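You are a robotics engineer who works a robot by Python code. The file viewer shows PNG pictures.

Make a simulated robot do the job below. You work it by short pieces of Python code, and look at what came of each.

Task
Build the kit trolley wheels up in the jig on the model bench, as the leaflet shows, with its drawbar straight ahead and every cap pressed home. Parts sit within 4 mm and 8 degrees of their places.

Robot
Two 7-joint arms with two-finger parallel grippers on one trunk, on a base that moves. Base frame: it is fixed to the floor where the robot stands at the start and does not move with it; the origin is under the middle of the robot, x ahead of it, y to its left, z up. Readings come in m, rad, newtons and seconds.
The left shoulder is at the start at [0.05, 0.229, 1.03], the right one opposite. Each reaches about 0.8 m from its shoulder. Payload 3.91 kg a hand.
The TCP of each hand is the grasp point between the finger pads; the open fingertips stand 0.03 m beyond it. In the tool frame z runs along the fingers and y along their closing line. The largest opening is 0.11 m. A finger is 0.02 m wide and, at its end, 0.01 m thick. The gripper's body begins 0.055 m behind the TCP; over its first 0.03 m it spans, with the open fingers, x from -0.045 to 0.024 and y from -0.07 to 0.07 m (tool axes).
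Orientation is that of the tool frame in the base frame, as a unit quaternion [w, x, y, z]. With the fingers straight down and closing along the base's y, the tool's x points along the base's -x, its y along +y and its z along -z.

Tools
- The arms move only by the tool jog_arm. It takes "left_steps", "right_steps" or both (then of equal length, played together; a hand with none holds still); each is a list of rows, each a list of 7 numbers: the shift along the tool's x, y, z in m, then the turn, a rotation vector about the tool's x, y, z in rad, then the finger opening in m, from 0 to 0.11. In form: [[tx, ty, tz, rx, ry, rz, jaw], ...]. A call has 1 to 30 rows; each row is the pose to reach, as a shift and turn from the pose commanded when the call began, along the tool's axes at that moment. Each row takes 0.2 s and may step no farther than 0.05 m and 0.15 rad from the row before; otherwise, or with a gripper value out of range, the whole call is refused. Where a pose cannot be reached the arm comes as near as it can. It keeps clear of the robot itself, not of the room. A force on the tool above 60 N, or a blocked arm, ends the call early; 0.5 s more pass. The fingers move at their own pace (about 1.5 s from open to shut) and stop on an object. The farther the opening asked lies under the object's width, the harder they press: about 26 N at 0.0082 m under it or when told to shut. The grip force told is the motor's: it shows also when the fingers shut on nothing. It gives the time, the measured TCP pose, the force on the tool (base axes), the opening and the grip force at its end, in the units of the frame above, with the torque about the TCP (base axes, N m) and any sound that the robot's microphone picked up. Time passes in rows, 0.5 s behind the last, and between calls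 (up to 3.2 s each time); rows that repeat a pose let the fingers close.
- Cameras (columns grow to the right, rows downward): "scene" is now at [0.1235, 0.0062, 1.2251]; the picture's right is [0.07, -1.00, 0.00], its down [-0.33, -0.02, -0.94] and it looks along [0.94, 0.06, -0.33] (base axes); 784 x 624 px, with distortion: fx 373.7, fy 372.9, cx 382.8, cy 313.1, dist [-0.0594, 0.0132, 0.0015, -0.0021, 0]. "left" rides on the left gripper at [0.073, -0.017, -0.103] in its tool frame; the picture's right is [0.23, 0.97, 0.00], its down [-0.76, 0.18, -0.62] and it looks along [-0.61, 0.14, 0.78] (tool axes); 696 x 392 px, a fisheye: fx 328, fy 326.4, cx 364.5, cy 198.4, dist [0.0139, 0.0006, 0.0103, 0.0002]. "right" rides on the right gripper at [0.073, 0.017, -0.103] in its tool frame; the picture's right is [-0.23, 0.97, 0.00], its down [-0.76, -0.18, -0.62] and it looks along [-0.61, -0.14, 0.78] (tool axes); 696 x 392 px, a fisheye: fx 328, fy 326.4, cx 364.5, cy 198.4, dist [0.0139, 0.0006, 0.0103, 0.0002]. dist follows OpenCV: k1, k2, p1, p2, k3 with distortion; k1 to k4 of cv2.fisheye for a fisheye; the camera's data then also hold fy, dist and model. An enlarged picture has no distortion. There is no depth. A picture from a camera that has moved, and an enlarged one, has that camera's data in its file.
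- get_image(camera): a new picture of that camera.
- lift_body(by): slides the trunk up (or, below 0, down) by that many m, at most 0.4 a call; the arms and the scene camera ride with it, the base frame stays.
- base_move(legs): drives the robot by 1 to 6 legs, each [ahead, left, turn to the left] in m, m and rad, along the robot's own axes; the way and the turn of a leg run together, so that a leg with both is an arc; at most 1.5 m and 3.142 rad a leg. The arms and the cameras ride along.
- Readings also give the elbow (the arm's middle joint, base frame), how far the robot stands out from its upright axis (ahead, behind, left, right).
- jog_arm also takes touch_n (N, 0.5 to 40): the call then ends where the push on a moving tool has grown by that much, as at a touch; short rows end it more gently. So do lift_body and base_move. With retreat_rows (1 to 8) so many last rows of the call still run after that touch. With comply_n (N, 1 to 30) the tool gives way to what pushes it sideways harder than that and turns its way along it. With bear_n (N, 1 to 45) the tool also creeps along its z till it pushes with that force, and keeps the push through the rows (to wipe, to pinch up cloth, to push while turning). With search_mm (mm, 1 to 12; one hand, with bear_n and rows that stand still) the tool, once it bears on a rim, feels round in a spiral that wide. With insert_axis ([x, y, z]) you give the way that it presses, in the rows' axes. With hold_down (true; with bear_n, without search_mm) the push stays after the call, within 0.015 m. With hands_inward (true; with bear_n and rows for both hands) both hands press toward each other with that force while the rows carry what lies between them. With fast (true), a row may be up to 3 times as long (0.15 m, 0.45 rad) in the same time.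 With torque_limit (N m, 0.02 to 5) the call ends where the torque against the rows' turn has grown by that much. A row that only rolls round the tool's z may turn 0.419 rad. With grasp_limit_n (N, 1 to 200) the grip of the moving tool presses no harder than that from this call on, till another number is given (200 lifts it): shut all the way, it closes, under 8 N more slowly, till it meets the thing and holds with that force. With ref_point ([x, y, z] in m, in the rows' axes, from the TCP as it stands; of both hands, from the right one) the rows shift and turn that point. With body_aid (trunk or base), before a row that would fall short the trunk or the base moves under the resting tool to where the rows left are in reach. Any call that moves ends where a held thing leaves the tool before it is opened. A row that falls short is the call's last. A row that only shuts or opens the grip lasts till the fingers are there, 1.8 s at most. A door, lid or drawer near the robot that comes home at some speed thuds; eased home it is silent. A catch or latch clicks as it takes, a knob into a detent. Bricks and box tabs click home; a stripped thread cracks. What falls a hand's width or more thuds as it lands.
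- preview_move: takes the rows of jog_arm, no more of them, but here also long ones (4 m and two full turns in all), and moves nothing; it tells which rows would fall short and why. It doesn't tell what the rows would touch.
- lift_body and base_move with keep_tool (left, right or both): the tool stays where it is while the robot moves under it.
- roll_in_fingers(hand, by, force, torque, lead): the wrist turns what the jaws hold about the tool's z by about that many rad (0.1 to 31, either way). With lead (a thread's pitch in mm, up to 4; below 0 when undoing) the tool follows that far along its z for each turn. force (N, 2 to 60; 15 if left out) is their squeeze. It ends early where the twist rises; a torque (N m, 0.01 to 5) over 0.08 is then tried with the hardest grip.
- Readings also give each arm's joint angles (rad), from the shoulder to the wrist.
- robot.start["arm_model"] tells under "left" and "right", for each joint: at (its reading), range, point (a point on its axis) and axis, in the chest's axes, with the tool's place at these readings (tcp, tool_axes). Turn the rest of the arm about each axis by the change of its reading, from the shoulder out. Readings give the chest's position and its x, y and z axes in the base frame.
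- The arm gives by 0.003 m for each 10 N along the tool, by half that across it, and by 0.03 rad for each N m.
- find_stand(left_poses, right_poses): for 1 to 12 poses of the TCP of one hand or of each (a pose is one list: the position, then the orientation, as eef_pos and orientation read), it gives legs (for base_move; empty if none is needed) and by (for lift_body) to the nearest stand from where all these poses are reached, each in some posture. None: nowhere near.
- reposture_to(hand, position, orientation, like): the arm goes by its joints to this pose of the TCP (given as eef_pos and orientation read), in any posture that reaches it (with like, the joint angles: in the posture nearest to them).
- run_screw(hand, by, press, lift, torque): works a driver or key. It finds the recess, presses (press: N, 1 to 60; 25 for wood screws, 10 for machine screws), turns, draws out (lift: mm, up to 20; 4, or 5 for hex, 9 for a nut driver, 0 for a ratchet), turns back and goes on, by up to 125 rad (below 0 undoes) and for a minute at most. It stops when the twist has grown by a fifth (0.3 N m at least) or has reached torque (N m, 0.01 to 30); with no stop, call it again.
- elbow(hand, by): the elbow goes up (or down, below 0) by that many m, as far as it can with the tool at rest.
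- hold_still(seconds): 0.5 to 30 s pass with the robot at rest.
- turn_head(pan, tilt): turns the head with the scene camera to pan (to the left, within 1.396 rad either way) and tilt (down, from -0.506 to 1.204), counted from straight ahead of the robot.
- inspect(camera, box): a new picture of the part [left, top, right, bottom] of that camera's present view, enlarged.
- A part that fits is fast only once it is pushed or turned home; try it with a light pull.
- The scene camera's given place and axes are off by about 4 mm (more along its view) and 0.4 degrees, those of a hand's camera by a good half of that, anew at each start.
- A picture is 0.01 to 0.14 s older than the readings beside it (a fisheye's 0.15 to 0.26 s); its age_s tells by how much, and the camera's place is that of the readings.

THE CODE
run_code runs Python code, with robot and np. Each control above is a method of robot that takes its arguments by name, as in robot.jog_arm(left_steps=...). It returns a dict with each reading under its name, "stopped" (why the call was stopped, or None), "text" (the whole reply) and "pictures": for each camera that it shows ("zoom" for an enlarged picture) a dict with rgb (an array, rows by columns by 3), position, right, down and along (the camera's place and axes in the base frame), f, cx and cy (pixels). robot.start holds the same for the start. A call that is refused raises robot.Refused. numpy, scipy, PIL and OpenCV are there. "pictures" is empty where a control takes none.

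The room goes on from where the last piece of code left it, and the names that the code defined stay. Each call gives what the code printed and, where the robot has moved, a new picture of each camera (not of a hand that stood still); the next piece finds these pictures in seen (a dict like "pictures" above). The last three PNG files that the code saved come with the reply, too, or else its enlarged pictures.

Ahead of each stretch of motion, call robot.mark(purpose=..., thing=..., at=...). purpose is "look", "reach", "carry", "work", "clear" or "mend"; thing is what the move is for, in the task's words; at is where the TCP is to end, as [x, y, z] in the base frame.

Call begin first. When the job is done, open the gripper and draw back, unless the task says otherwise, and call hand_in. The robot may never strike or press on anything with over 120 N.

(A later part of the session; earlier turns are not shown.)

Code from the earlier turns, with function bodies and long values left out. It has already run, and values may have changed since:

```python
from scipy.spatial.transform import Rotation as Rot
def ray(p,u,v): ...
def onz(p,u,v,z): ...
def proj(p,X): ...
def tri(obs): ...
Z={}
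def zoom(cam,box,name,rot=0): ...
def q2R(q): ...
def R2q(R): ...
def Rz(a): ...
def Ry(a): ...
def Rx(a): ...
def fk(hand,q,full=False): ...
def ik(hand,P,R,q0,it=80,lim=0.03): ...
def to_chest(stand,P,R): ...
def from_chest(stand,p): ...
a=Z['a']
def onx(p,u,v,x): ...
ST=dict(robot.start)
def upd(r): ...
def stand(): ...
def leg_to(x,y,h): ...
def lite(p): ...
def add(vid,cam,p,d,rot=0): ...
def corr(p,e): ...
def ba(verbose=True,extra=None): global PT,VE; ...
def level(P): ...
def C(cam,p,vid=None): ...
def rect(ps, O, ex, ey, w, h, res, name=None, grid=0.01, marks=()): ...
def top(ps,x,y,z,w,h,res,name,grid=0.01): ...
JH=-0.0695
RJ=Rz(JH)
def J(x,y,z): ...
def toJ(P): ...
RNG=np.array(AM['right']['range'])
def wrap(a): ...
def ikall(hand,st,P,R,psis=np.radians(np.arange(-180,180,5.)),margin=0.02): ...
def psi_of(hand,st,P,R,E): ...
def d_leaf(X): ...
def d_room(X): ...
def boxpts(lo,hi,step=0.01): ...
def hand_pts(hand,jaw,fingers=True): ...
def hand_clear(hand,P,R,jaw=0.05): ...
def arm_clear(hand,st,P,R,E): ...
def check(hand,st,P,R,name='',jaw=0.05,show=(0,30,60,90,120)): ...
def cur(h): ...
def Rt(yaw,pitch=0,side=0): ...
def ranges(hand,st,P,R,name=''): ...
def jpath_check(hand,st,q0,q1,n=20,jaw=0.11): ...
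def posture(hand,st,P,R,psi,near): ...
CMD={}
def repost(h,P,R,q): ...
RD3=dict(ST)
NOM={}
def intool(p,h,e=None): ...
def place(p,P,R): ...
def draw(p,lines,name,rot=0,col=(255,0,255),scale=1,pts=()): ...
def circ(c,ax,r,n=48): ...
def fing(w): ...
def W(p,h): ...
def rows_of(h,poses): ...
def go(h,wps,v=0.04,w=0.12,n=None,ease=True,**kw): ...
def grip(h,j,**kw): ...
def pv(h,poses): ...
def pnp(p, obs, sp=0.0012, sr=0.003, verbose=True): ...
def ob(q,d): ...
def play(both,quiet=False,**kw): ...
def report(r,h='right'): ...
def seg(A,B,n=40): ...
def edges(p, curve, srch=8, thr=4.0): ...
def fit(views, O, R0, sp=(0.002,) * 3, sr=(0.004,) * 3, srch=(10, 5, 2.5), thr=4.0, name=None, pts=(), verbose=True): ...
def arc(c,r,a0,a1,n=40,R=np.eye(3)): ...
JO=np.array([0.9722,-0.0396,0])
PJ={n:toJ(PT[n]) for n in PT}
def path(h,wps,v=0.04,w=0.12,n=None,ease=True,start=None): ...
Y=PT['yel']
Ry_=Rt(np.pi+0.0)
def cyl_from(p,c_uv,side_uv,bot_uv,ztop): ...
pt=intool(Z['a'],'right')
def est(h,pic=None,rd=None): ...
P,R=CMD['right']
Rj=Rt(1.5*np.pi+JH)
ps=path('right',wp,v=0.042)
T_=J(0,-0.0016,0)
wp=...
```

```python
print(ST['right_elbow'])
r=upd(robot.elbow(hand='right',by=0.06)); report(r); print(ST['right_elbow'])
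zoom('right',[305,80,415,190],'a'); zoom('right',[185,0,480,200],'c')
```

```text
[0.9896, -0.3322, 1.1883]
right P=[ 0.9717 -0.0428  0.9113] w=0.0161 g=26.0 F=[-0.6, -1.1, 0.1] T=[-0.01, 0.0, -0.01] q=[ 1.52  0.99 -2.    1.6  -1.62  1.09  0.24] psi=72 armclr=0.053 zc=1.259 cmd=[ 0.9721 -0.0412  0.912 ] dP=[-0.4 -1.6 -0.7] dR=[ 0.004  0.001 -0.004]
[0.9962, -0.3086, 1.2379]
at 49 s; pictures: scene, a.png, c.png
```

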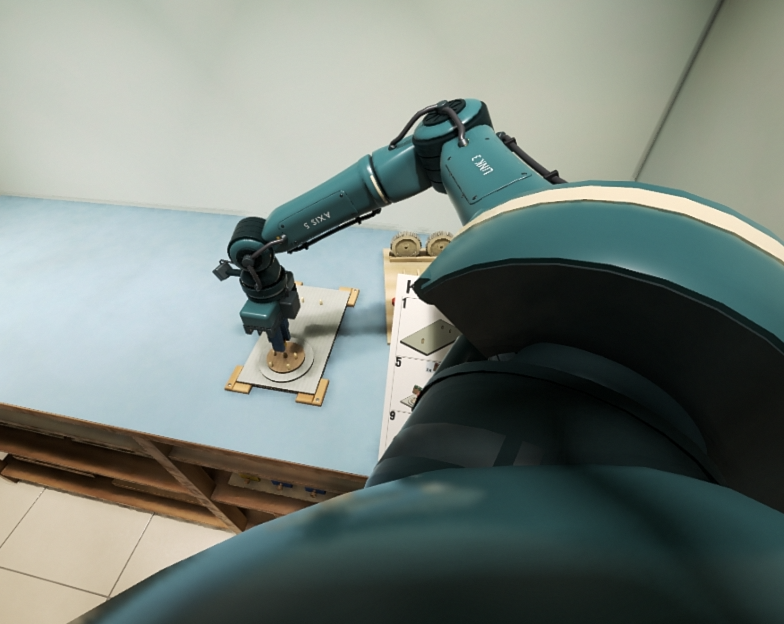

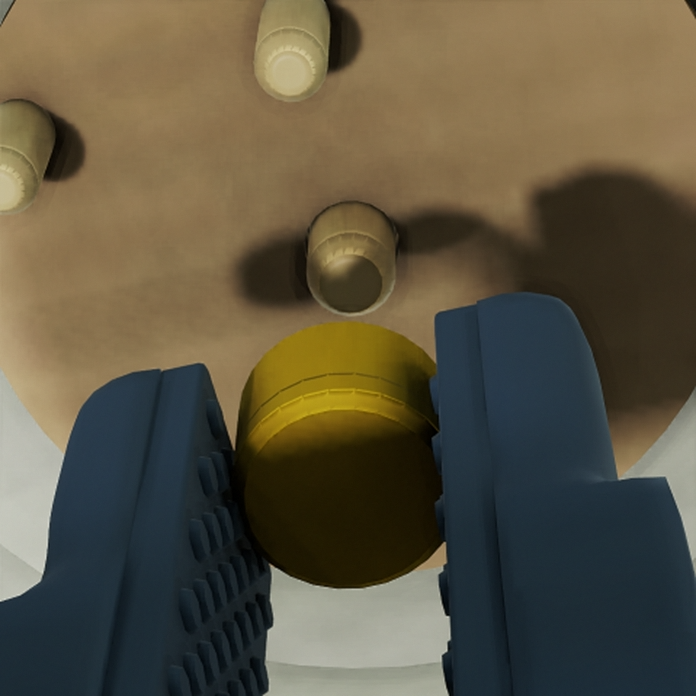

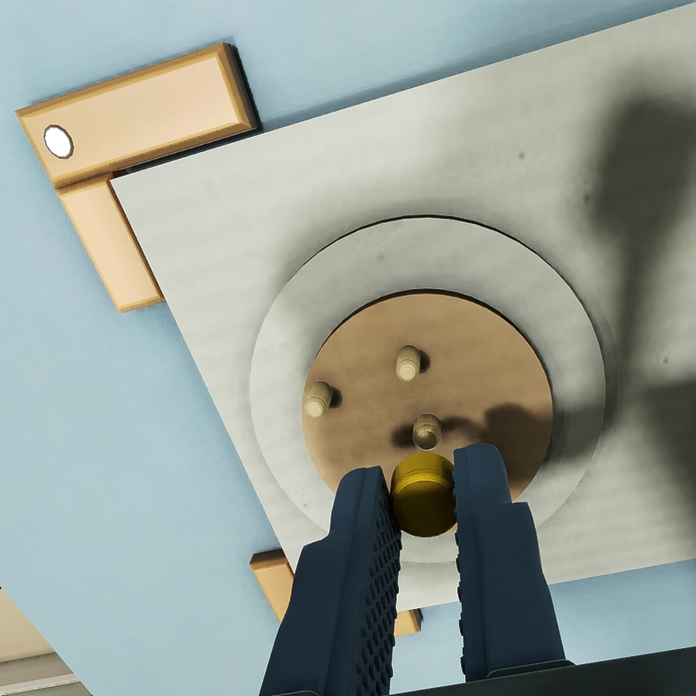

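```python
za=Z['a']; pt=intool(za,'right'); Pe,Re=est('right',za); print(Pe)
Oc,_=fit([(pt,[arc([0,0,0],0.0075,110,250,30),arc([0,0,0.001],0.00835,-60,60,30),arc([0,0,0.0118],0.00835,-60,60,30),arc([0,0,0],0.0075,-60,60,30)])],[0.0016,0,0.0215],np.eye(3),sp=(.002,.002,.0005),sr=(.01,.003,1e-5),name='a',thr=2)
print('cap',Oc)
for z in (0.8515,0.8525,0.8535): print(z,onz(pt,350,283,Pe[2]-z))
zc=Z['c']; pc=W(zc,'right')
cs=[seg(PJ['pFL'],PJ['pBL'],80),seg(PJ['pFR']+[0.06,0,0],PJ['pBR'],60),seg(PJ['pFL'],PJ['pFL']*.3+PJ['pFR']*.7,40)]
Oj,Rj_=fit([(pc,[c-[0,0,0.84] for c in cs])],JO+[0,0,0.84],RJ,name='c',pts=[(pc,PJ['sFL']-[0,0,.84],58.5,141.5),(pc,np.array([0,0,0.013]),426.5,439)])
print('pin in tool',Re.T@(Oj+Rj_@[0,0,0.013]-Pe))
```

```text
[ 0.9718 -0.0424  0.9111]
fit [ 0.1  -0.78 -0.01 -4.97  0.76 -0.  ] n 42 med 0.94 in<1px 22
cap [ 0.0017 -0.0008  0.0215]
0.8515 [-0.0001 -0.0001  0.0596]
0.8525 [ 0.0003 -0.      0.0586]
0.8535 [0.0008 0.0001 0.0576]
fit [ 0.07 -0.87  1.54  1.32 -1.16 -1.68] n 99 med 0.04 in<1px 97
pin in tool [0.0017 0.0004 0.0565]
at 49 s; pictures: a.png, c.png
```

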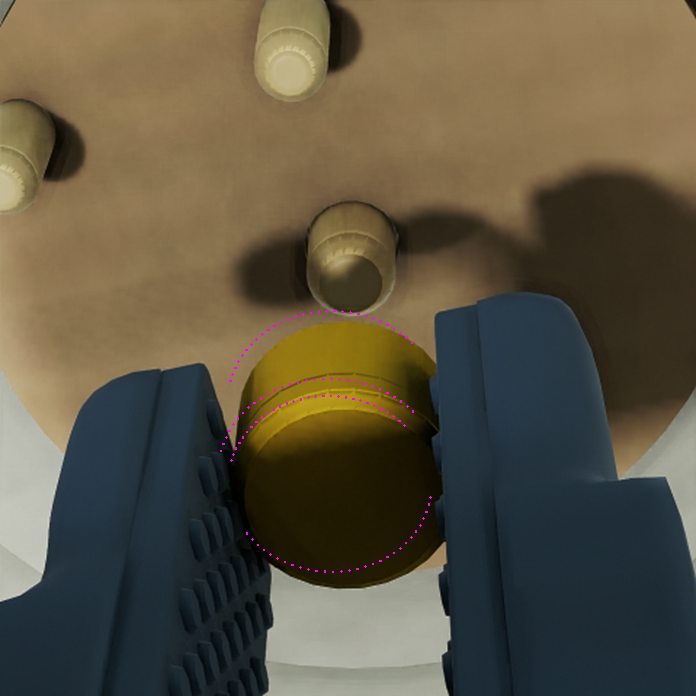

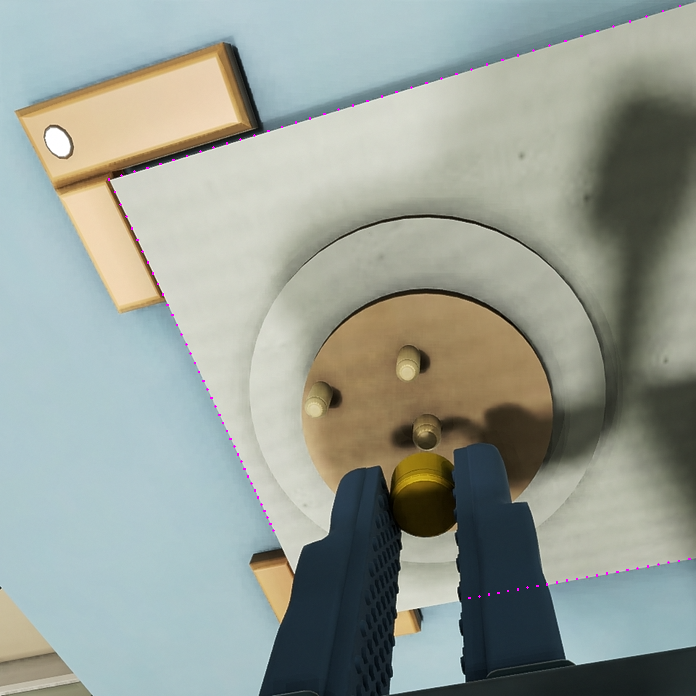

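```python
c=onz(pt,342,496,0.0215); print(c)
P,R=CMD['right']; d=np.array([0.0011,0.0001,0])-[c[0],0,0]; print(d)
P1=P+R@d*0.7
robot.mark(purpose='work',thing='yellow cap',at=[float(P1[0]),float(P1[1]),0.879])
r=go('right',[(P1+[0,0,-0.015],R,None,0.005),(P1+[0,0,-0.034],R,None,0.002)],ease=False,touch_n=5)
zoom('right',[305,95,415,205],'a'); zoom('scene',[245,325,325,390],'b')
```

```text
[ 0.0007 -0.0001  0.0215]
[0.0004 0.0001 0.    ]
right P=[ 0.9727 -0.0405  0.8772] w=0.0161 g=26.0 F=[0.5, -0.1, 0.0] T=[0.03, 0.01, 0.0] q=[ 1.44  0.95 -2.01  1.53 -1.63  1.02  0.22] psi=70 armclr=0.038 zc=1.259 cmd=[ 0.9722 -0.0409  0.878 ] dP=[ 0.5  0.4 -0.8] dR=[ 0.004  0.001 -0.004]
at 52 s; pictures: scene, right, a.png, b.png
```

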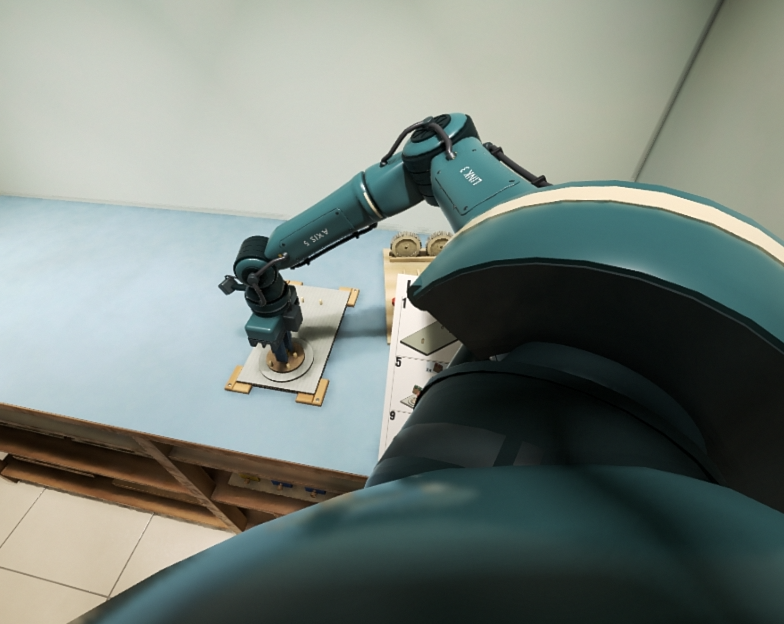

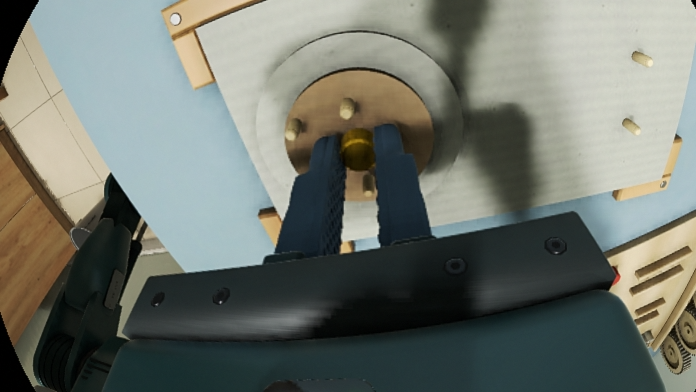

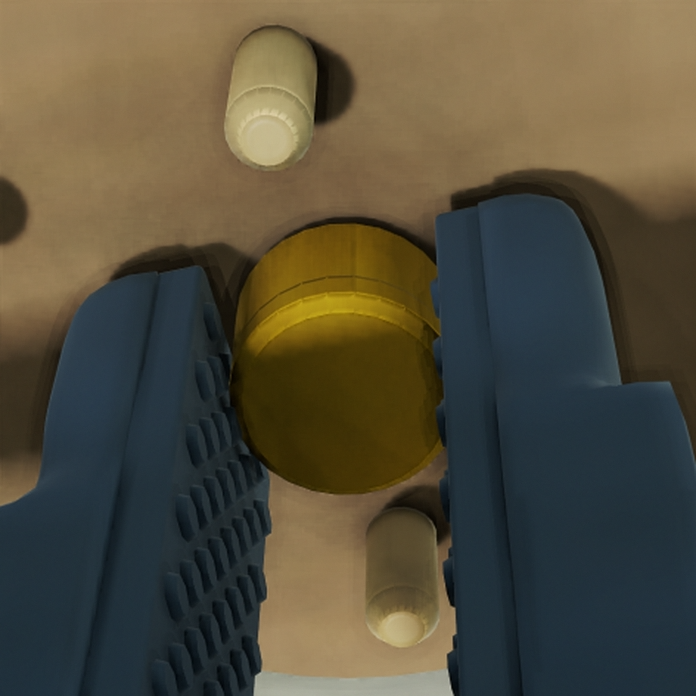

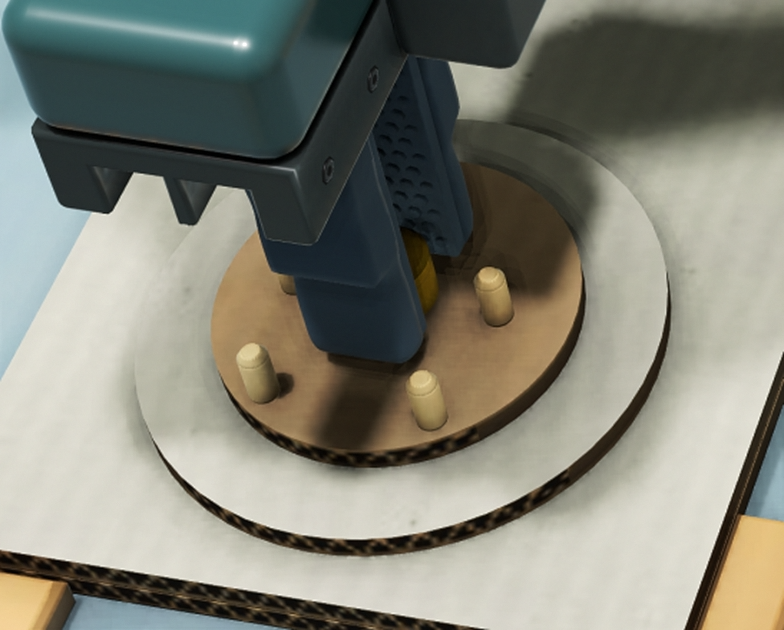

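```python
P,R=CMD['right']
r=go('right',[(P+[0,0,-0.010],R)],v=0.001,ease=False,touch_n=20)
print(r['text'])
zoom('right',[305,95,415,205],'a'); zoom('scene',[245,325,325,390],'b')
```

```text
right P=[ 0.9719 -0.0404  0.878 ] w=0.0161 g=25.5 F=[-2.4, -0.2, 4.9] T=[0.01, 0.09, -0.01] q=[ 1.44  0.95 -2.    1.52 -1.63  1.02  0.22] psi=70 armclr=0.037 zc=1.258 cmd=[ 0.9722 -0.0409  0.878 ] dP=[-0.3  0.5  0. ] dR=[ 0.006  0.003 -0.001]
    heard: snap | stopped in row 11 (right hand): the force on the tool changed by as much as was asked; the commanded pose now lies on the row's line, as far along as the tool got
time_s: 54.9
left_eef_pos: [0.4796, 0.2239, 1.3873]
left_orientation: [0.0, -0.527, 0.85, 0.0]
left_force: [0.4, -0.3, 0.9]
left_ft_torque: [0.0, -0.02, -0.02]
left_width: 0.1099
left_grasp_force: 0.0
left_joint angles: [2.321, 0.527, -1.787, 1.129, 2.096, -1.995, 0.648]
left_elbow: [0.2463, 0.0897, 1.4444]
right_eef_pos: [0.9719, -0.0404, 0.878]
right_orientation: [-0.003, 0.732, 0.682, 0.001]
right_force: [-2.4, -0.2, 4.9]
right_ft_torque: [0.01, 0.09, -0.01]
right_width: 0.0161
right_grasp_force: 25.5
right_joint angles: [1.435, 0.949, -2.002, 1.525, -1.632, 1.021, 0.22]
right_elbow: [0.9917, -0.2991, 1.2224]
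right joints allow a turn about the tool's z of: [2.793, -3.142]
trunk travel left (down, up): [-0.479, 0.024]
robot x, y, heading: [0.4635, -0.3026, 1.109]
stands out: [0.561, 0.295, 0.436, 0.539]
chest position: [0.4614, -0.3054, 1.2575]
chest axes: [[0.4453, 0.8954, 0.0007], [-0.8954, 0.4453, -0.0005], [-0.0007, -0.0004, 1.0]]
head pan, tilt: [-0.998, 0.799]
heard: snap
stopped in row 11 (right hand): the force on the tool changed by as much as was asked; the commanded pose now lies on the row's line, as far along as the tool got
at 55 s; pictures: scene, a.png, b.png
```

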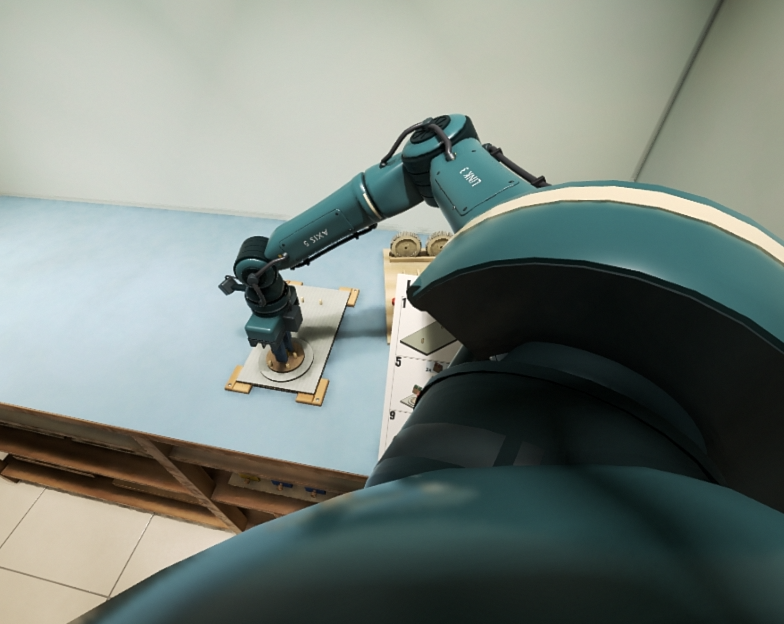

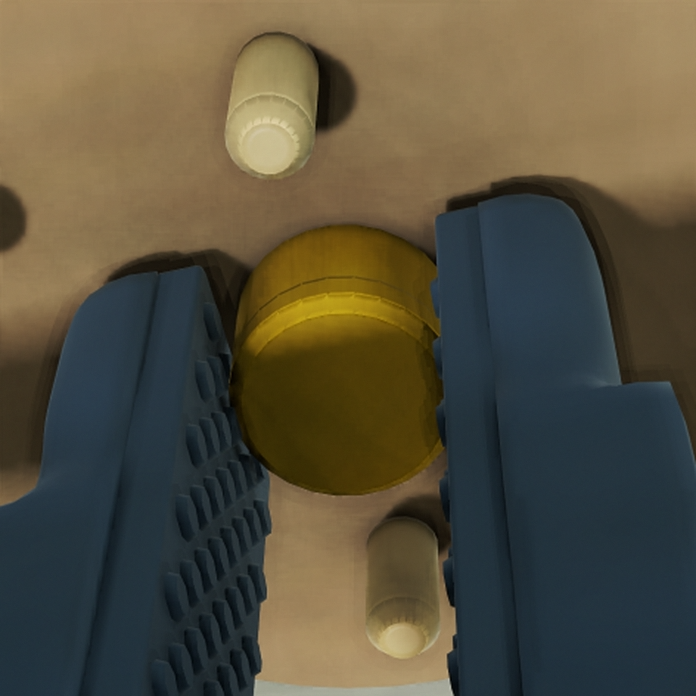

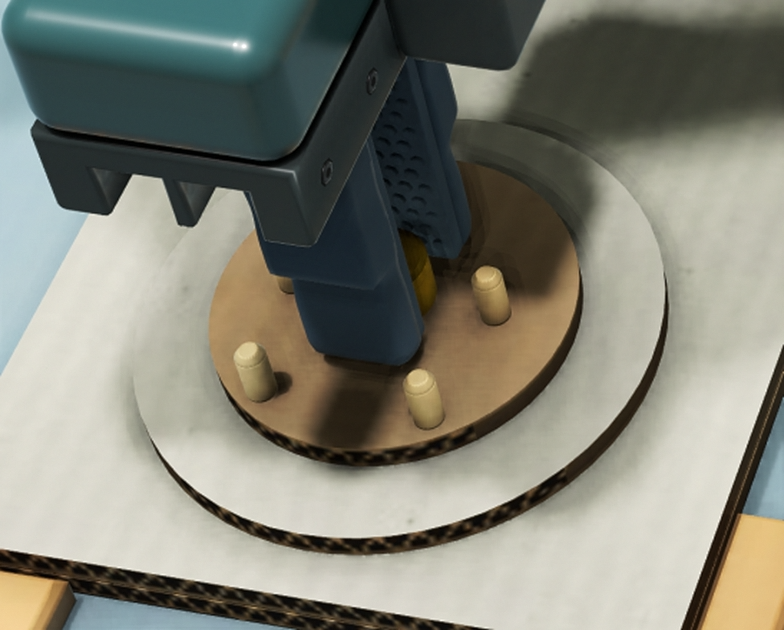

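```python
def sim(h,st,q0,poses,wt=np.ones(7),sub=2,k=0.0):
    q=np.array(q0,float); out=[]; P0,R0=fk(h,q); lo,hi=RNG[:,0],RNG[:,1]
    for P,R,j in poses:
        Pc,Rc=to_chest(st,P,R); sl=Rot.from_matrix(Rc@R0.T).as_rotvec()
        for t in np.arange(1,sub+1)/sub:
            Pt=P0+t*(Pc-P0); Rt_=Rot.from_rotvec(t*sl).as_matrix()@R0
            for it in range(30):
                p,r_,pts,axs=fk(h,q,True); e=np.r_[Pt-p,0.3*Rot.from_matrix(Rt_@r_.T).as_rotvec()]
                if np.linalg.norm(e)<1e-4: break
                Jm=np.vstack([np.cross(axs,p-pts).T,0.3*axs.T]); free=np.ones(7)
                for _ in range(3):
                    Jf=Jm*free*wt; dq=wt*(Jf.T@np.linalg.solve(Jf@Jf.T+1e-4*np.eye(6),e))
                    bad=((q<=lo+1e-6)&(dq<0))|((q>=hi-1e-6)&(dq>0))
                    if not bad.any(): break
                    free[bad]=0
                m=np.abs(dq).max(); q=np.clip(q+dq*min(1,0.1/m),lo,hi)
        P0,R0=Pc,Rc
        p,r_,pts,_=fk(h,q,True); E=from_chest(st,pts[3])
        out.append(np.r_[q,psi_of(h,st,P,R,E),arm_clear(h,st,P,R,E),hand_clear(h,P,R,j),np.linalg.norm(e)])
    return np.array(out)
st=stand(); Rj0=Rt(np.pi+JH); P_=np.array([0.9733,-0.0418,0.8687])
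pB=path('right',[(P_+[0,0,0.03],Rj0),([1.01,-0.065,0.94],Rj0),([1.15,-0.22,0.975],Ry_),([1.205,-0.48,0.965],Ry_),([Y[0],Y[1],0.925],Ry_),([Y[0],Y[1],0.895],Ry_)],start=(P_,Rj0))
print(sim('right',st,[1.42,0.94,-2.02,1.51,-1.63,1.0,1.79],pB)[-1],'real [1.28 1.54 -2.58 0.62 -0.33 0.97 -0.24] 19')
P_=np.array([1.2213,-0.551,0.8626])
pC=path('right',[(P_+[0,0,0.03],Ry_),(P_+[-0.015,0.05,0.095],Rt(np.pi+0.15)),([1.14,-0.24,0.975],Rt(np.pi+0.8)),([1.01,-0.07,0.955],Rt(np.pi+1.4)),(T_+[0,0,0.935],Rj),(T_+[0,0,0.912],Rj)],start=(P_,Ry_))
print(sim('right',st,[0.88,1.39,-2.54,0.48,0.1,0.98,-0.37],pC)[-1],'real [1.14 1.03 -1.49 1.6 -1.8 1.29 0.2] 87')
P,R=CMD['right']; RS=np.array([1.0895,-0.2785]); Rr=Rt(1.5*np.pi+0.3)
pD=path('right',[(P+[0,0,0.03],R),([1.0,-0.07,0.95],R),([1.08,-0.2,0.97],Rr),([*RS,0.95],Rr),([*RS,0.905],Rr)])
print(sim('right',st,ST['right_joint angles'],pD))
for z in(0.95,0.905): ranges('right',st,[*RS,z],Rr)
```

```text
[ 1.3762  1.5811 -2.5656  0.6555 -0.4676  0.9711 -0.1935 22.8407  0.0897  0.0815  0.    ] real [1.28 1.54 -2.58 0.62 -0.33 0.97 -0.24] 19
[ 1.3093  1.0284 -1.7087  1.6057 -1.7269  1.216   0.2224 80.5477  0.0354  0.1468  0.0001] real [1.14 1.03 -1.49 1.6 -1.8 1.29 0.2] 87
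[[ 1.4769  0.9775 -1.9987  1.5749 -1.6331  1.0658  0.2328 70.4403  0.0465  0.1467  0.    ]
 [ 1.5379  1.0469 -1.9884  1.6282 -1.6165  1.1264  0.2029 72.1942  0.0576  0.1385  0.    ]
 [ 1.593   1.1292 -1.9787  1.6656 -1.5994  1.1836  0.1478 73.953   0.0674  0.1299  0.    ]
 [ 1.6123  1.2257 -1.9848  1.6964 -1.6052  1.1969  0.0015 74.5302  0.0661  0.104   0.    ]
 [ 1.6296  1.3195 -1.9884  1.7145 -1.6094  1.2117 -0.1574 75.2299  0.0668  0.0712  0.    ]
 [ 1.6457  1.4087 -1.988   1.7196 -1.6111  1.2295 -0.3245 76.0854  0.0717  0.0475  0.    ]
 [ 1.6603  1.4919 -1.9834  1.7118 -1.6106  1.2496 -0.4984 77.057   0.0809  0.0528  0.    ]
 [ 1.661   1.5764 -1.9857  1.7189 -1.621   1.2497 -0.611  77.3743  0.0848  0.0544  0.    ]
 [ 1.6496  1.6631 -1.9965  1.737  -1.6382  1.2297 -0.6747 76.8787  0.0807  0.0483  0.    ]
 [ 1.6296  1.7194 -2.0205  1.7334 -1.6468  1.1861 -0.731  75.108   0.0745  0.0509  0.    ]
 [ 1.5963  1.6771 -2.0821  1.695  -1.6393  1.089  -0.7263 70.4851  0.0663  0.0465  0.    ]
 [ 1.579   1.6544 -2.11    1.6749 -1.6328  1.0429 -0.7243 68.1979  0.0629  0.0445  0.0001]]
         d=0.424
      b0 [(-90, 0), (85, 120)] best 0.096 at 0 q=[ 2.38  0.72  2.54  1.74  0.    0.4  -1.67]
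      b1 [(-90, -10), (85, 120)] best 0.095 at -10 q=[ 2.28  0.62  2.48  1.74 -2.73 -0.43  1.14]
      b2 [(-10, 90)] best 0.096 at 20 q=[-0.55  2.2  -0.53  1.74 -0.75  0.5  -1.09]
      b3 [(-10, -10), (10, 90)] best 0.096 at 20 q=[-0.55  2.2  -0.53  1.74  2.39 -0.5   2.05]
         d=0.438
      b0 [(-90, -20), (75, 120)] best 0.073 at -20 q=[ 2.05  0.58  2.51  1.67  0.82  0.45 -2.31]
      b1 [(-90, -20), (75, 120)] best 0.073 at -20 q=[ 2.05  0.58  2.51  1.67 -2.32 -0.45  0.83]
      b2 [(-15, 70)] best 0.080 at 20 q=[-0.74  2.12 -0.4   1.67 -0.82  0.45 -1.03]
      b3 [(-15, -10), (10, 70)] best 0.080 at 20 q=[-0.74  2.12 -0.4   1.67  2.32 -0.45  2.11]
at 55 s; pictures: none, as the robot has not moved
```

```python
def simrep(h,ps):
    o=sim(h,stand(),ST[h+'_joint angles'],ps); print('sim n=%d end q=%s psi %.0f..%.0f end %.0f  min arm %.3f hand %.3f err %.4f'%(len(ps),np.round(o[-1,:7],2),o[:,7].min(),o[:,7].max(),o[-1,7],o[:,8].min(),o[:,9].min(),o[:,10].max())); return o
P,R=CMD['right']
robot.mark(purpose='clear',thing='yellow cap',at=[float(P[0]),float(P[1]),0.91])
r=grip('right',0.023,quiet=True)
robot.mark(purpose='reach',thing='red axle stand',at=[1.0895,-0.2785,0.905])
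ps=path('right',[(P+[0,0,0.028],R,0.023,0.02),([1.0,-0.07,0.95],R,0.04),([1.08,-0.2,0.97],Rr,0.07),([*RS,0.96],Rr,0.078),([*RS,0.94],Rr,0.078,0.012)])
simrep('right',ps)
r=play({'right':ps}); RD7=dict(ST)
zoom('right',[260,30,480,230],'a'); zoom('scene',[245,325,325,390],'b')
```

```text
sim n=13 end q=[ 1.63  1.71 -2.03  1.73 -1.65  1.17 -0.73] psi 70..78 end 74  min arm 0.043 hand 0.046 err 0.0001
right P=[ 1.091  -0.2795  0.9374] w=0.0775 g=0.1 F=[0.3, -0.6, 0.5] T=[-0.02, 0.0, -0.01] q=[ 1.54  1.7  -1.95  1.72 -1.63  1.16 -0.74] psi=73 armclr=0.075 zc=1.255 cmd=[ 1.0895 -0.2785  0.94  ] dP=[ 1.5 -1.  -2.6] dR=[ 0.002 -0.001  0.001]
at 59 s; pictures: scene, right, a.png, b.png
```

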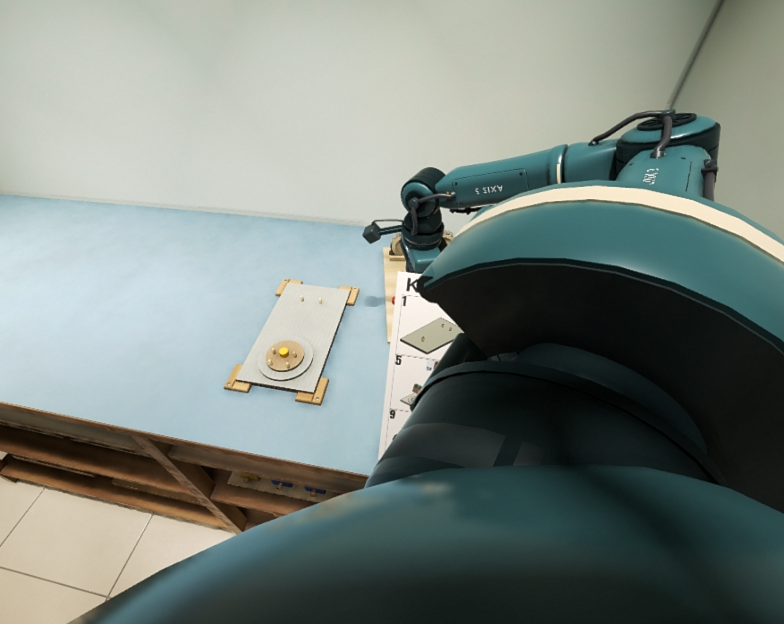

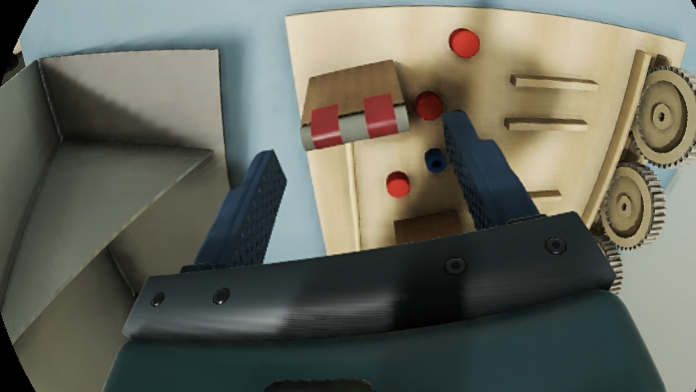

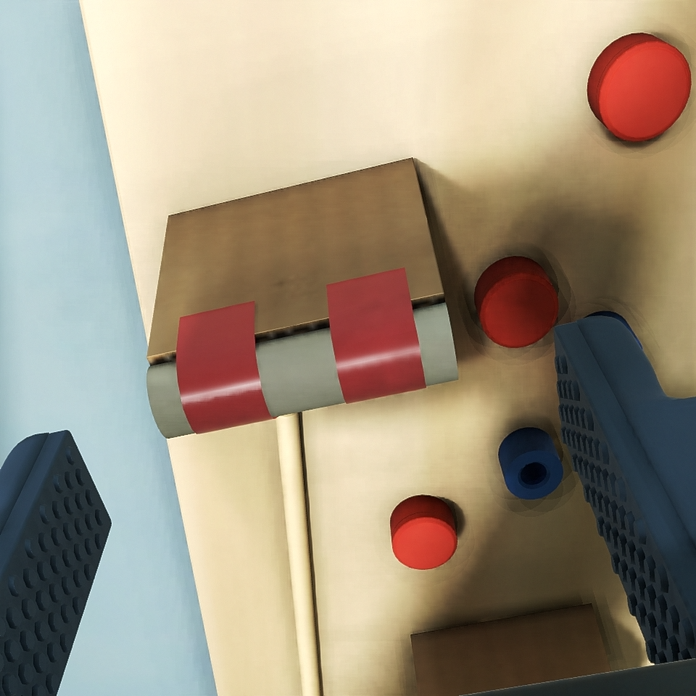

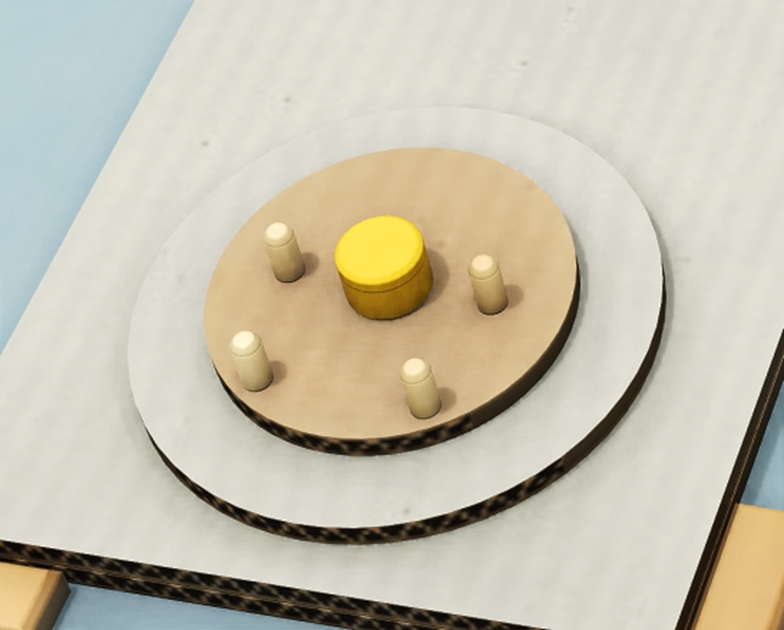

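```python
za=Z['a']; Z['red7']=za; pw=W(za,'right'); Pe,Re=est('right',za); print(Pe)
add('r7','right',za,dict(cap1=(644,92),cap2=(517,308),cap3=(424,546),blue2=(533,474),redB1=(169,215),redB2=(413,158),grnB1=(411,633),grnB2=(593,603)))
add('r2','right',Z['t2r'],dict(redB1=(154,462),redB2=(165,370),grnB1=(440,573),grnB2=(437,466),redB3=(222,503),grnB3=(521,619)),180)
add('s1','scene',Z['t1s'],dict(redB1=(389,563),redB2=(319,497),redB3=(449,538)))
add('l1','left',Z['u1'],dict(cap2=(263,254),redB1=(241,452),redB2=(167,284),redB3=(351,477),grnB1=(612,453),grnB2=(514,284)),180)
add('r3','right',Z['g3'],dict(grnB2=(48,400),grnB4=(150,297),grnF=(183,389),blue3=(497,426),ax1L=(292,442)))
add('r5','right',Z['b5'],dict(grnB2=(477,235),grnB4=(642,182),cap2=(86,433)))
add('l1','left',Z['u2'],dict(blue3=(594,226)),180)
ba(extra=level)
```

```text
[ 1.0906 -0.2792  0.9373]
{'scene': array([-0.0011,  0.0008,  0.0055,  0.0026,  0.0056, -0.0002]), 'left': array([ 0.0007, -0.002 , -0.0014, -0.0019, -0.0024, -0.0005]), 'right': array([ 0.0028, -0.0003, -0.0012,  0.002 , -0.0019, -0.0014])}
{'l0': array([ 0.0001, -0.0006, -0.0004,  0.0003, -0.0004,  0.0009]), 'l1': array([ 0.0001,  0.0001,  0.0001, -0.0008, -0.0001, -0.0011]), 'r1': array([ 0.0005,  0.0003,  0.0001,  0.0015, -0.0002,  0.0001]), 'r2': array([-0.0004, -0.0015,  0.0004,  0.0006,  0.0004,  0.0001]), 'r3': array([-0.0002,  0.0003, -0.0004, -0.0009, -0.0024,  0.0008]), 'r4': array([-0.0001,  0.0006, -0.0002, -0.0002,  0.    ,  0.    ]), 'r5': array([ 0.0001, -0.0006, -0.0002,  0.0005, -0.0006,  0.0002]), 'r6': array([ 0.0003,  0.0003,  0.0004, -0.0002,  0.0006, -0.0005]), 'r7': array([ 0.0005,  0.0003, -0.0004, -0.0007,  0.0012, -0.001 ]), 's0': array([ 0.0002, -0.0001, -0.0001, -0.0002,  0.0002,  0.    ]), 's1': array([-0.0002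,  0.0001,  0.0002,  0.0004,  0.0002, -0.0002]), 's2': array([-0.    ,  0.    ,  0.    ,  0.    ,  0.0001,  0.0002])}
res r1 w2 [3.3583 0.5849]
res r2 cap3 [-2.8452  0.3407]
res r7 cap3 [-0.3549 -2.8737]
res s1 redB1 [-3.3172  0.8848]
blue1 [ 1.1617 -0.2925  0.8413]
blue2 [ 1.1499 -0.3253  0.8409]
blue3 [ 1.0893 -0.4855  0.8396]
blue4 [ 1.2513 -0.5448  0.841 ]
cap1 [ 1.153  -0.2358  0.8397]
cap2 [ 1.1368 -0.2818  0.8395]
cap3 [ 1.1245 -0.3494  0.8408]
cap4 [ 1.1846 -0.5406  0.8403]
d1 [ 0.956  -0.0154  0.8323]
d2 [1.0265 0.0006 0.8323]
d3 [1.013  0.0139 0.8323]
dbL [ 1.2969 -0.4619  0.8456]
dbR [ 1.3019 -0.4954  0.8457]
disc [ 1.2317 -0.2678  0.8455]
grnB1 [ 1.1277 -0.3937  0.8289]
grnB2 [ 1.1811 -0.3764  0.8302]
grnB4 [ 1.1907 -0.4108  0.8282]
grnF [ 1.1818 -0.395   0.8675]
grnN [ 1.1328 -0.41    0.8732]
lfTL [ 0.9488 -0.2478  1.0846]
pBL [1.1882 0.0195 0.8323]
pBR [ 1.1777 -0.1296  0.8322]
pFL [0.9153 0.0386 0.8323]
pFR [ 0.9048 -0.11    0.8323]
pegL [ 1.1324 -0.0305  0.8449]
pegR [ 1.1295 -0.0723  0.8447]
pin [ 0.9719 -0.04    0.8521]
redB1 [ 1.0565 -0.2701  0.83  ]
redB2 [ 1.1098 -0.2538  0.83  ]
redB3 [ 1.0676 -0.3047  0.8295]
redN [ 1.0619 -0.2877  0.885 ]
sBL [1.1984 0.0281 0.8297]
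sBR [ 1.1863 -0.1393  0.8297]
sFL [0.9072 0.0486 0.8297]
sFR [ 0.8953 -0.1186  0.8297]
trBL [ 1.355  -0.186   0.8289]
trFL [ 1.0407 -0.2284  0.8269]
tt [ 1.2511 -0.3709  0.845 ]
w1 [ 1.3121 -0.2471  0.8681]
w2 [ 1.3243 -0.3332  0.868 ]
w3 [ 1.3355 -0.4193  0.8684]
w4 [ 1.3473 -0.5063  0.8682]
yel [ 1.2219 -0.5532  0.8403]
at 59 s; pictures: none, as the robot has not moved
```

```python
pt=intool(za,'right')
for zb__ in (0.107,0.1085,0.110):
    A=onz(pt,169,215,zb__);B=onz(pt,413,158,zb__); print(zb__,(A+B)/2,np.linalg.norm(A-B),np.arctan2(B[0]-A[0],B[1]-A[1]))
# tube: tangent plane of the far silhouette
o,d1=ray(pt,175,436);_,d2=ray(pt,452,380); nrm=np.cross(d1,d2);nrm/=np.linalg.norm(nrm); nrm*=np.sign(nrm[0])
for zt in (0.051,0.0525,0.054): print(zt,[ (r_,round((r_+nrm@o-nrm[2]*zt)/nrm[0],4)) for r_ in (0.0065,0.007,0.0075)],nrm)
# tube radius from the head camera's earlier close view
s1t=C('scene',Z['t1s'],'s1'); ax=np.array([np.cos(.297),np.sin(.297),0])
rect(C('scene',a,'s0'),PT['redN'],[np.sin(.297),-np.cos(.297),0],[0,0,-1],0.07,0.13,0.0002,'m1',0.005)
g3=place(intool(Z['g3'],'right'),*est('right',Z['g3'],RD3))
rect(g3,PT['grnF']-[0,0,0.015],[-np.sin(.31),np.cos(.31),0],[0,0,-1],0.06,0.07,0.0001,'m2',0.005)
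```

```text
0.107 [ 0.0182 -0.0021  0.107 ] 0.05559323299665532 -0.00928614578473882
0.1085 [ 0.0178 -0.0023  0.1085] 0.05598979418150341 -0.009286145784738804
0.11 [ 0.0174 -0.0025  0.11  ] 0.056386355366351504 -0.009286145784738789
0.051 [(0.0065, np.float64(0.0003)), (0.007, np.float64(0.0009)), (0.0075, np.float64(0.0015))] [0.887  0.0049 0.4617]
0.0525 [(0.0065, np.float64(-0.0005)), (0.007, np.float64(0.0001)), (0.0075, np.float64(0.0007))] [0.887  0.0049 0.4617]
0.054 [(0.0065, np.float64(-0.0012)), (0.007, np.float64(-0.0007)), (0.0075, np.float64(-0.0001))] [0.887  0.0049 0.4617]
at 59 s; pictures: m1.png, m2.png
```

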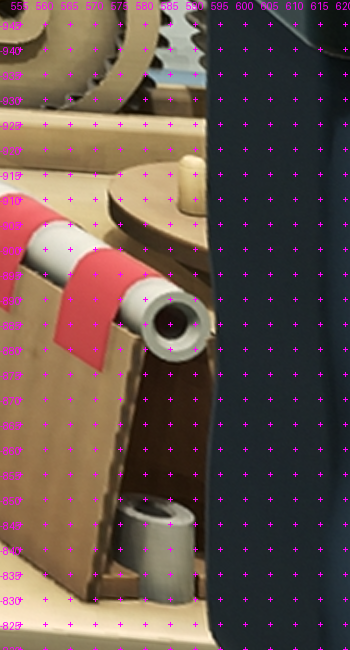

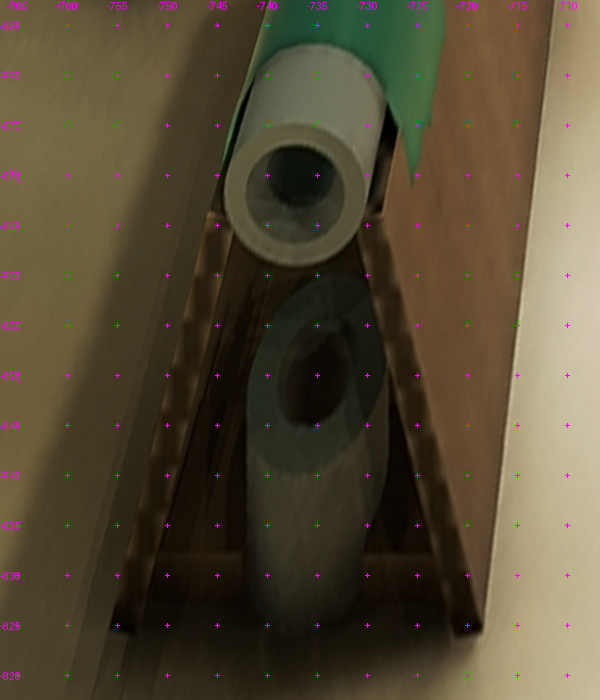

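```python
def aim(h,Ptrue,blend=0.5):
    # command that should bring the tool to a place measured from the present estimate
    return np.array(Ptrue)+blend*(CMD[h][0]-est(h,seen.get(h))[0])
P,R=CMD['right']
Pg=aim('right',Pe+Re@[0.0,-0.0023,0.0373]); print(Pg)
r=go('right',[(Pg,R,0.070)],v=0.015)
r=grip('right',0.046)
zoom('right',[270,50,460,230],'a')
```

```text
[ 1.0879 -0.2795  0.9013]
right P=[ 1.0886 -0.2799  0.9014] w=0.0699 g=0.2 F=[-0.9, 0.3, -0.3] T=[-0.01, 0.02, -0.01] q=[ 1.47  1.64 -2.01  1.67 -1.62  1.03 -0.72] psi=68 armclr=0.060 zc=1.255 cmd=[ 1.0879 -0.2795  0.9013] dP=[ 0.7 -0.4  0.1] dR=[-0.002  0.001  0.001]
right P=[ 1.0884 -0.2799  0.9014] w=0.0558 g=25.6 F=[0.0, -0.6, -0.5] T=[-0.03, -0.02, 0.01] q=[ 1.47  1.64 -2.01  1.67 -1.62  1.03 -0.72] psi=68 armclr=0.060 zc=1.255 cmd=[ 1.0879 -0.2795  0.9013] dP=[ 0.5 -0.4  0.1] dR=[-0.002  0.001  0.001]
at 61 s; pictures: scene, right, a.png
```

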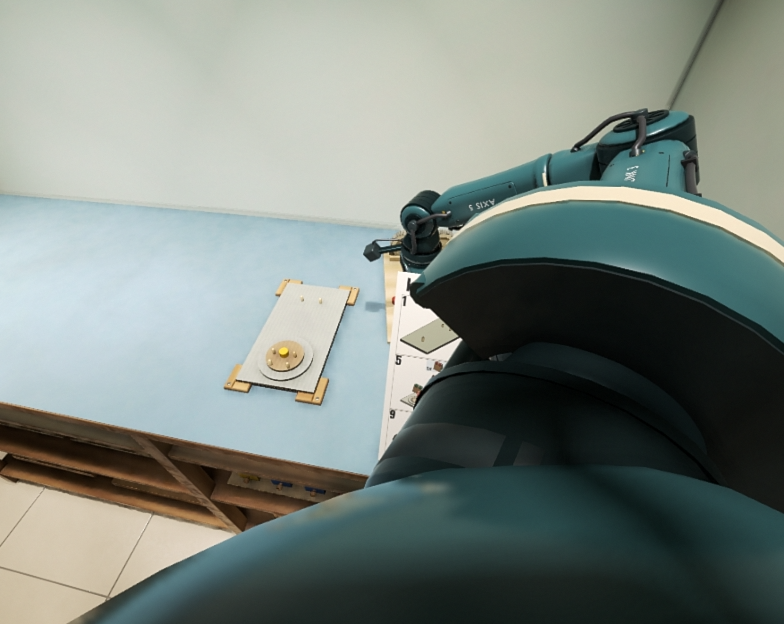

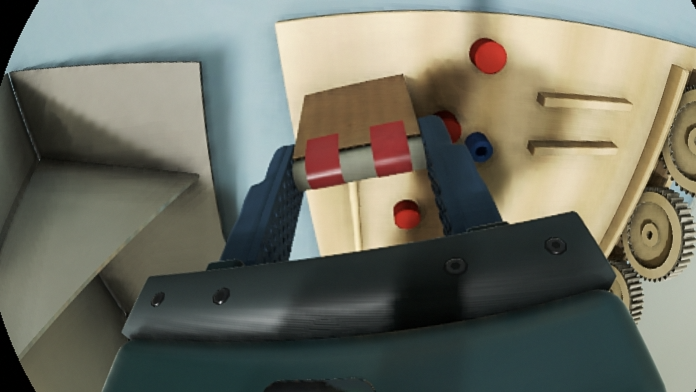

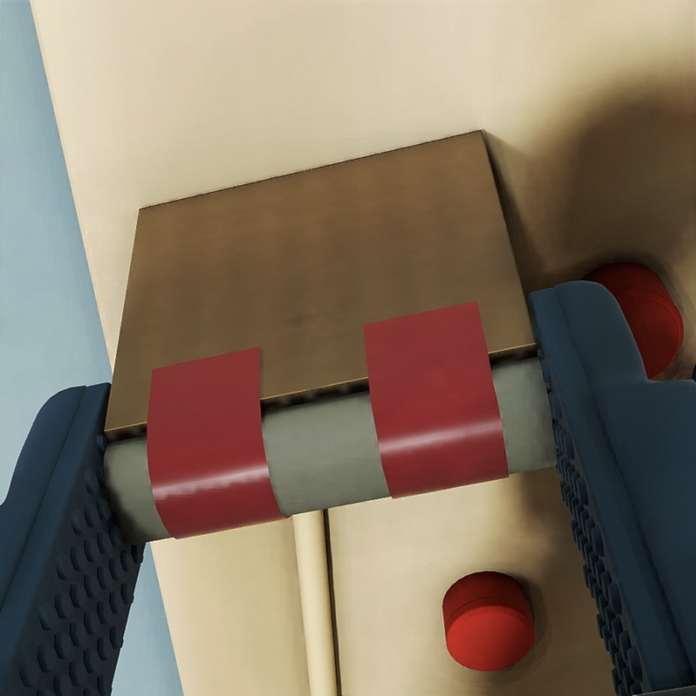

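```python
pt=intool(Z['a'],'right'); A=onz(pt,139,208,0.0725);B=onz(pt,483,129.5,0.0725); print((A+B)/2,np.linalg.norm(A-B),np.arctan2(B[0]-A[0],B[1]-A[1]))
JO=np.array([PT['pin'][0],PT['pin'][1],0]); PJ={n:toJ(PT[n]) for n in PT}; print(PJ['pegL'],PJ['pegR'],PJ['pFL'],PJ['pBL'],PJ['pBR'])
P,R=CMD['right']; Rj=Rt(np.pi+JH); T_=(PT['pegL']+PT['pegR'])/2*[1,1,0]
robot.mark(purpose='carry',thing='red axle stand',at=[float(T_[0]),float(T_[1]),0.905])
ps=path('right',[(P+[0,0,0.03],R,None,0.02),([1.105,-0.22,0.965],Rt(4.5)),([1.128,-0.09,0.965],Rt(3.4)),(T_+[0,0,0.95],Rj),(T_+[0,0,0.924],Rj,None,0.01)],w=0.135)
simrep('right',ps); r=play({'right':ps})
zoom('right',[270,50,460,230],'a'); zoom('right',[150,0,560,180],'c'); zoom('scene',[265,240,365,330],'b')
```

```text
[0.0178 0.0006 0.0725] 0.05662662309501258 -0.006625501560465713
[0.1594 0.0207 0.8449] [ 0.1594 -0.0213  0.8447] [-0.0619  0.0745  0.8323] [0.2116 0.0744 0.8323] [ 0.2115 -0.075   0.8322]
sim n=21 end q=[ 1.44  0.95 -1.87  0.99 -1.4   1.19  1.19] psi 69..77 end 71  min arm 0.064 hand 0.044 err 0.0001
right P=[ 1.1313 -0.053   0.9214] w=0.0558 g=25.5 F=[-0.4, -0.5, 0.4] T=[0.03, 0.05, 0.04] q=[ 1.47  0.93 -1.96  0.98 -1.35  1.15  1.18] psi=66 armclr=0.078 zc=1.259 cmd=[ 1.1309 -0.0514  0.924 ] dP=[ 0.4 -1.6 -2.6] dR=[-0.004 -0.002 -0.001]
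at 66 s; pictures: scene, right, a.png, c.png, b.png
```

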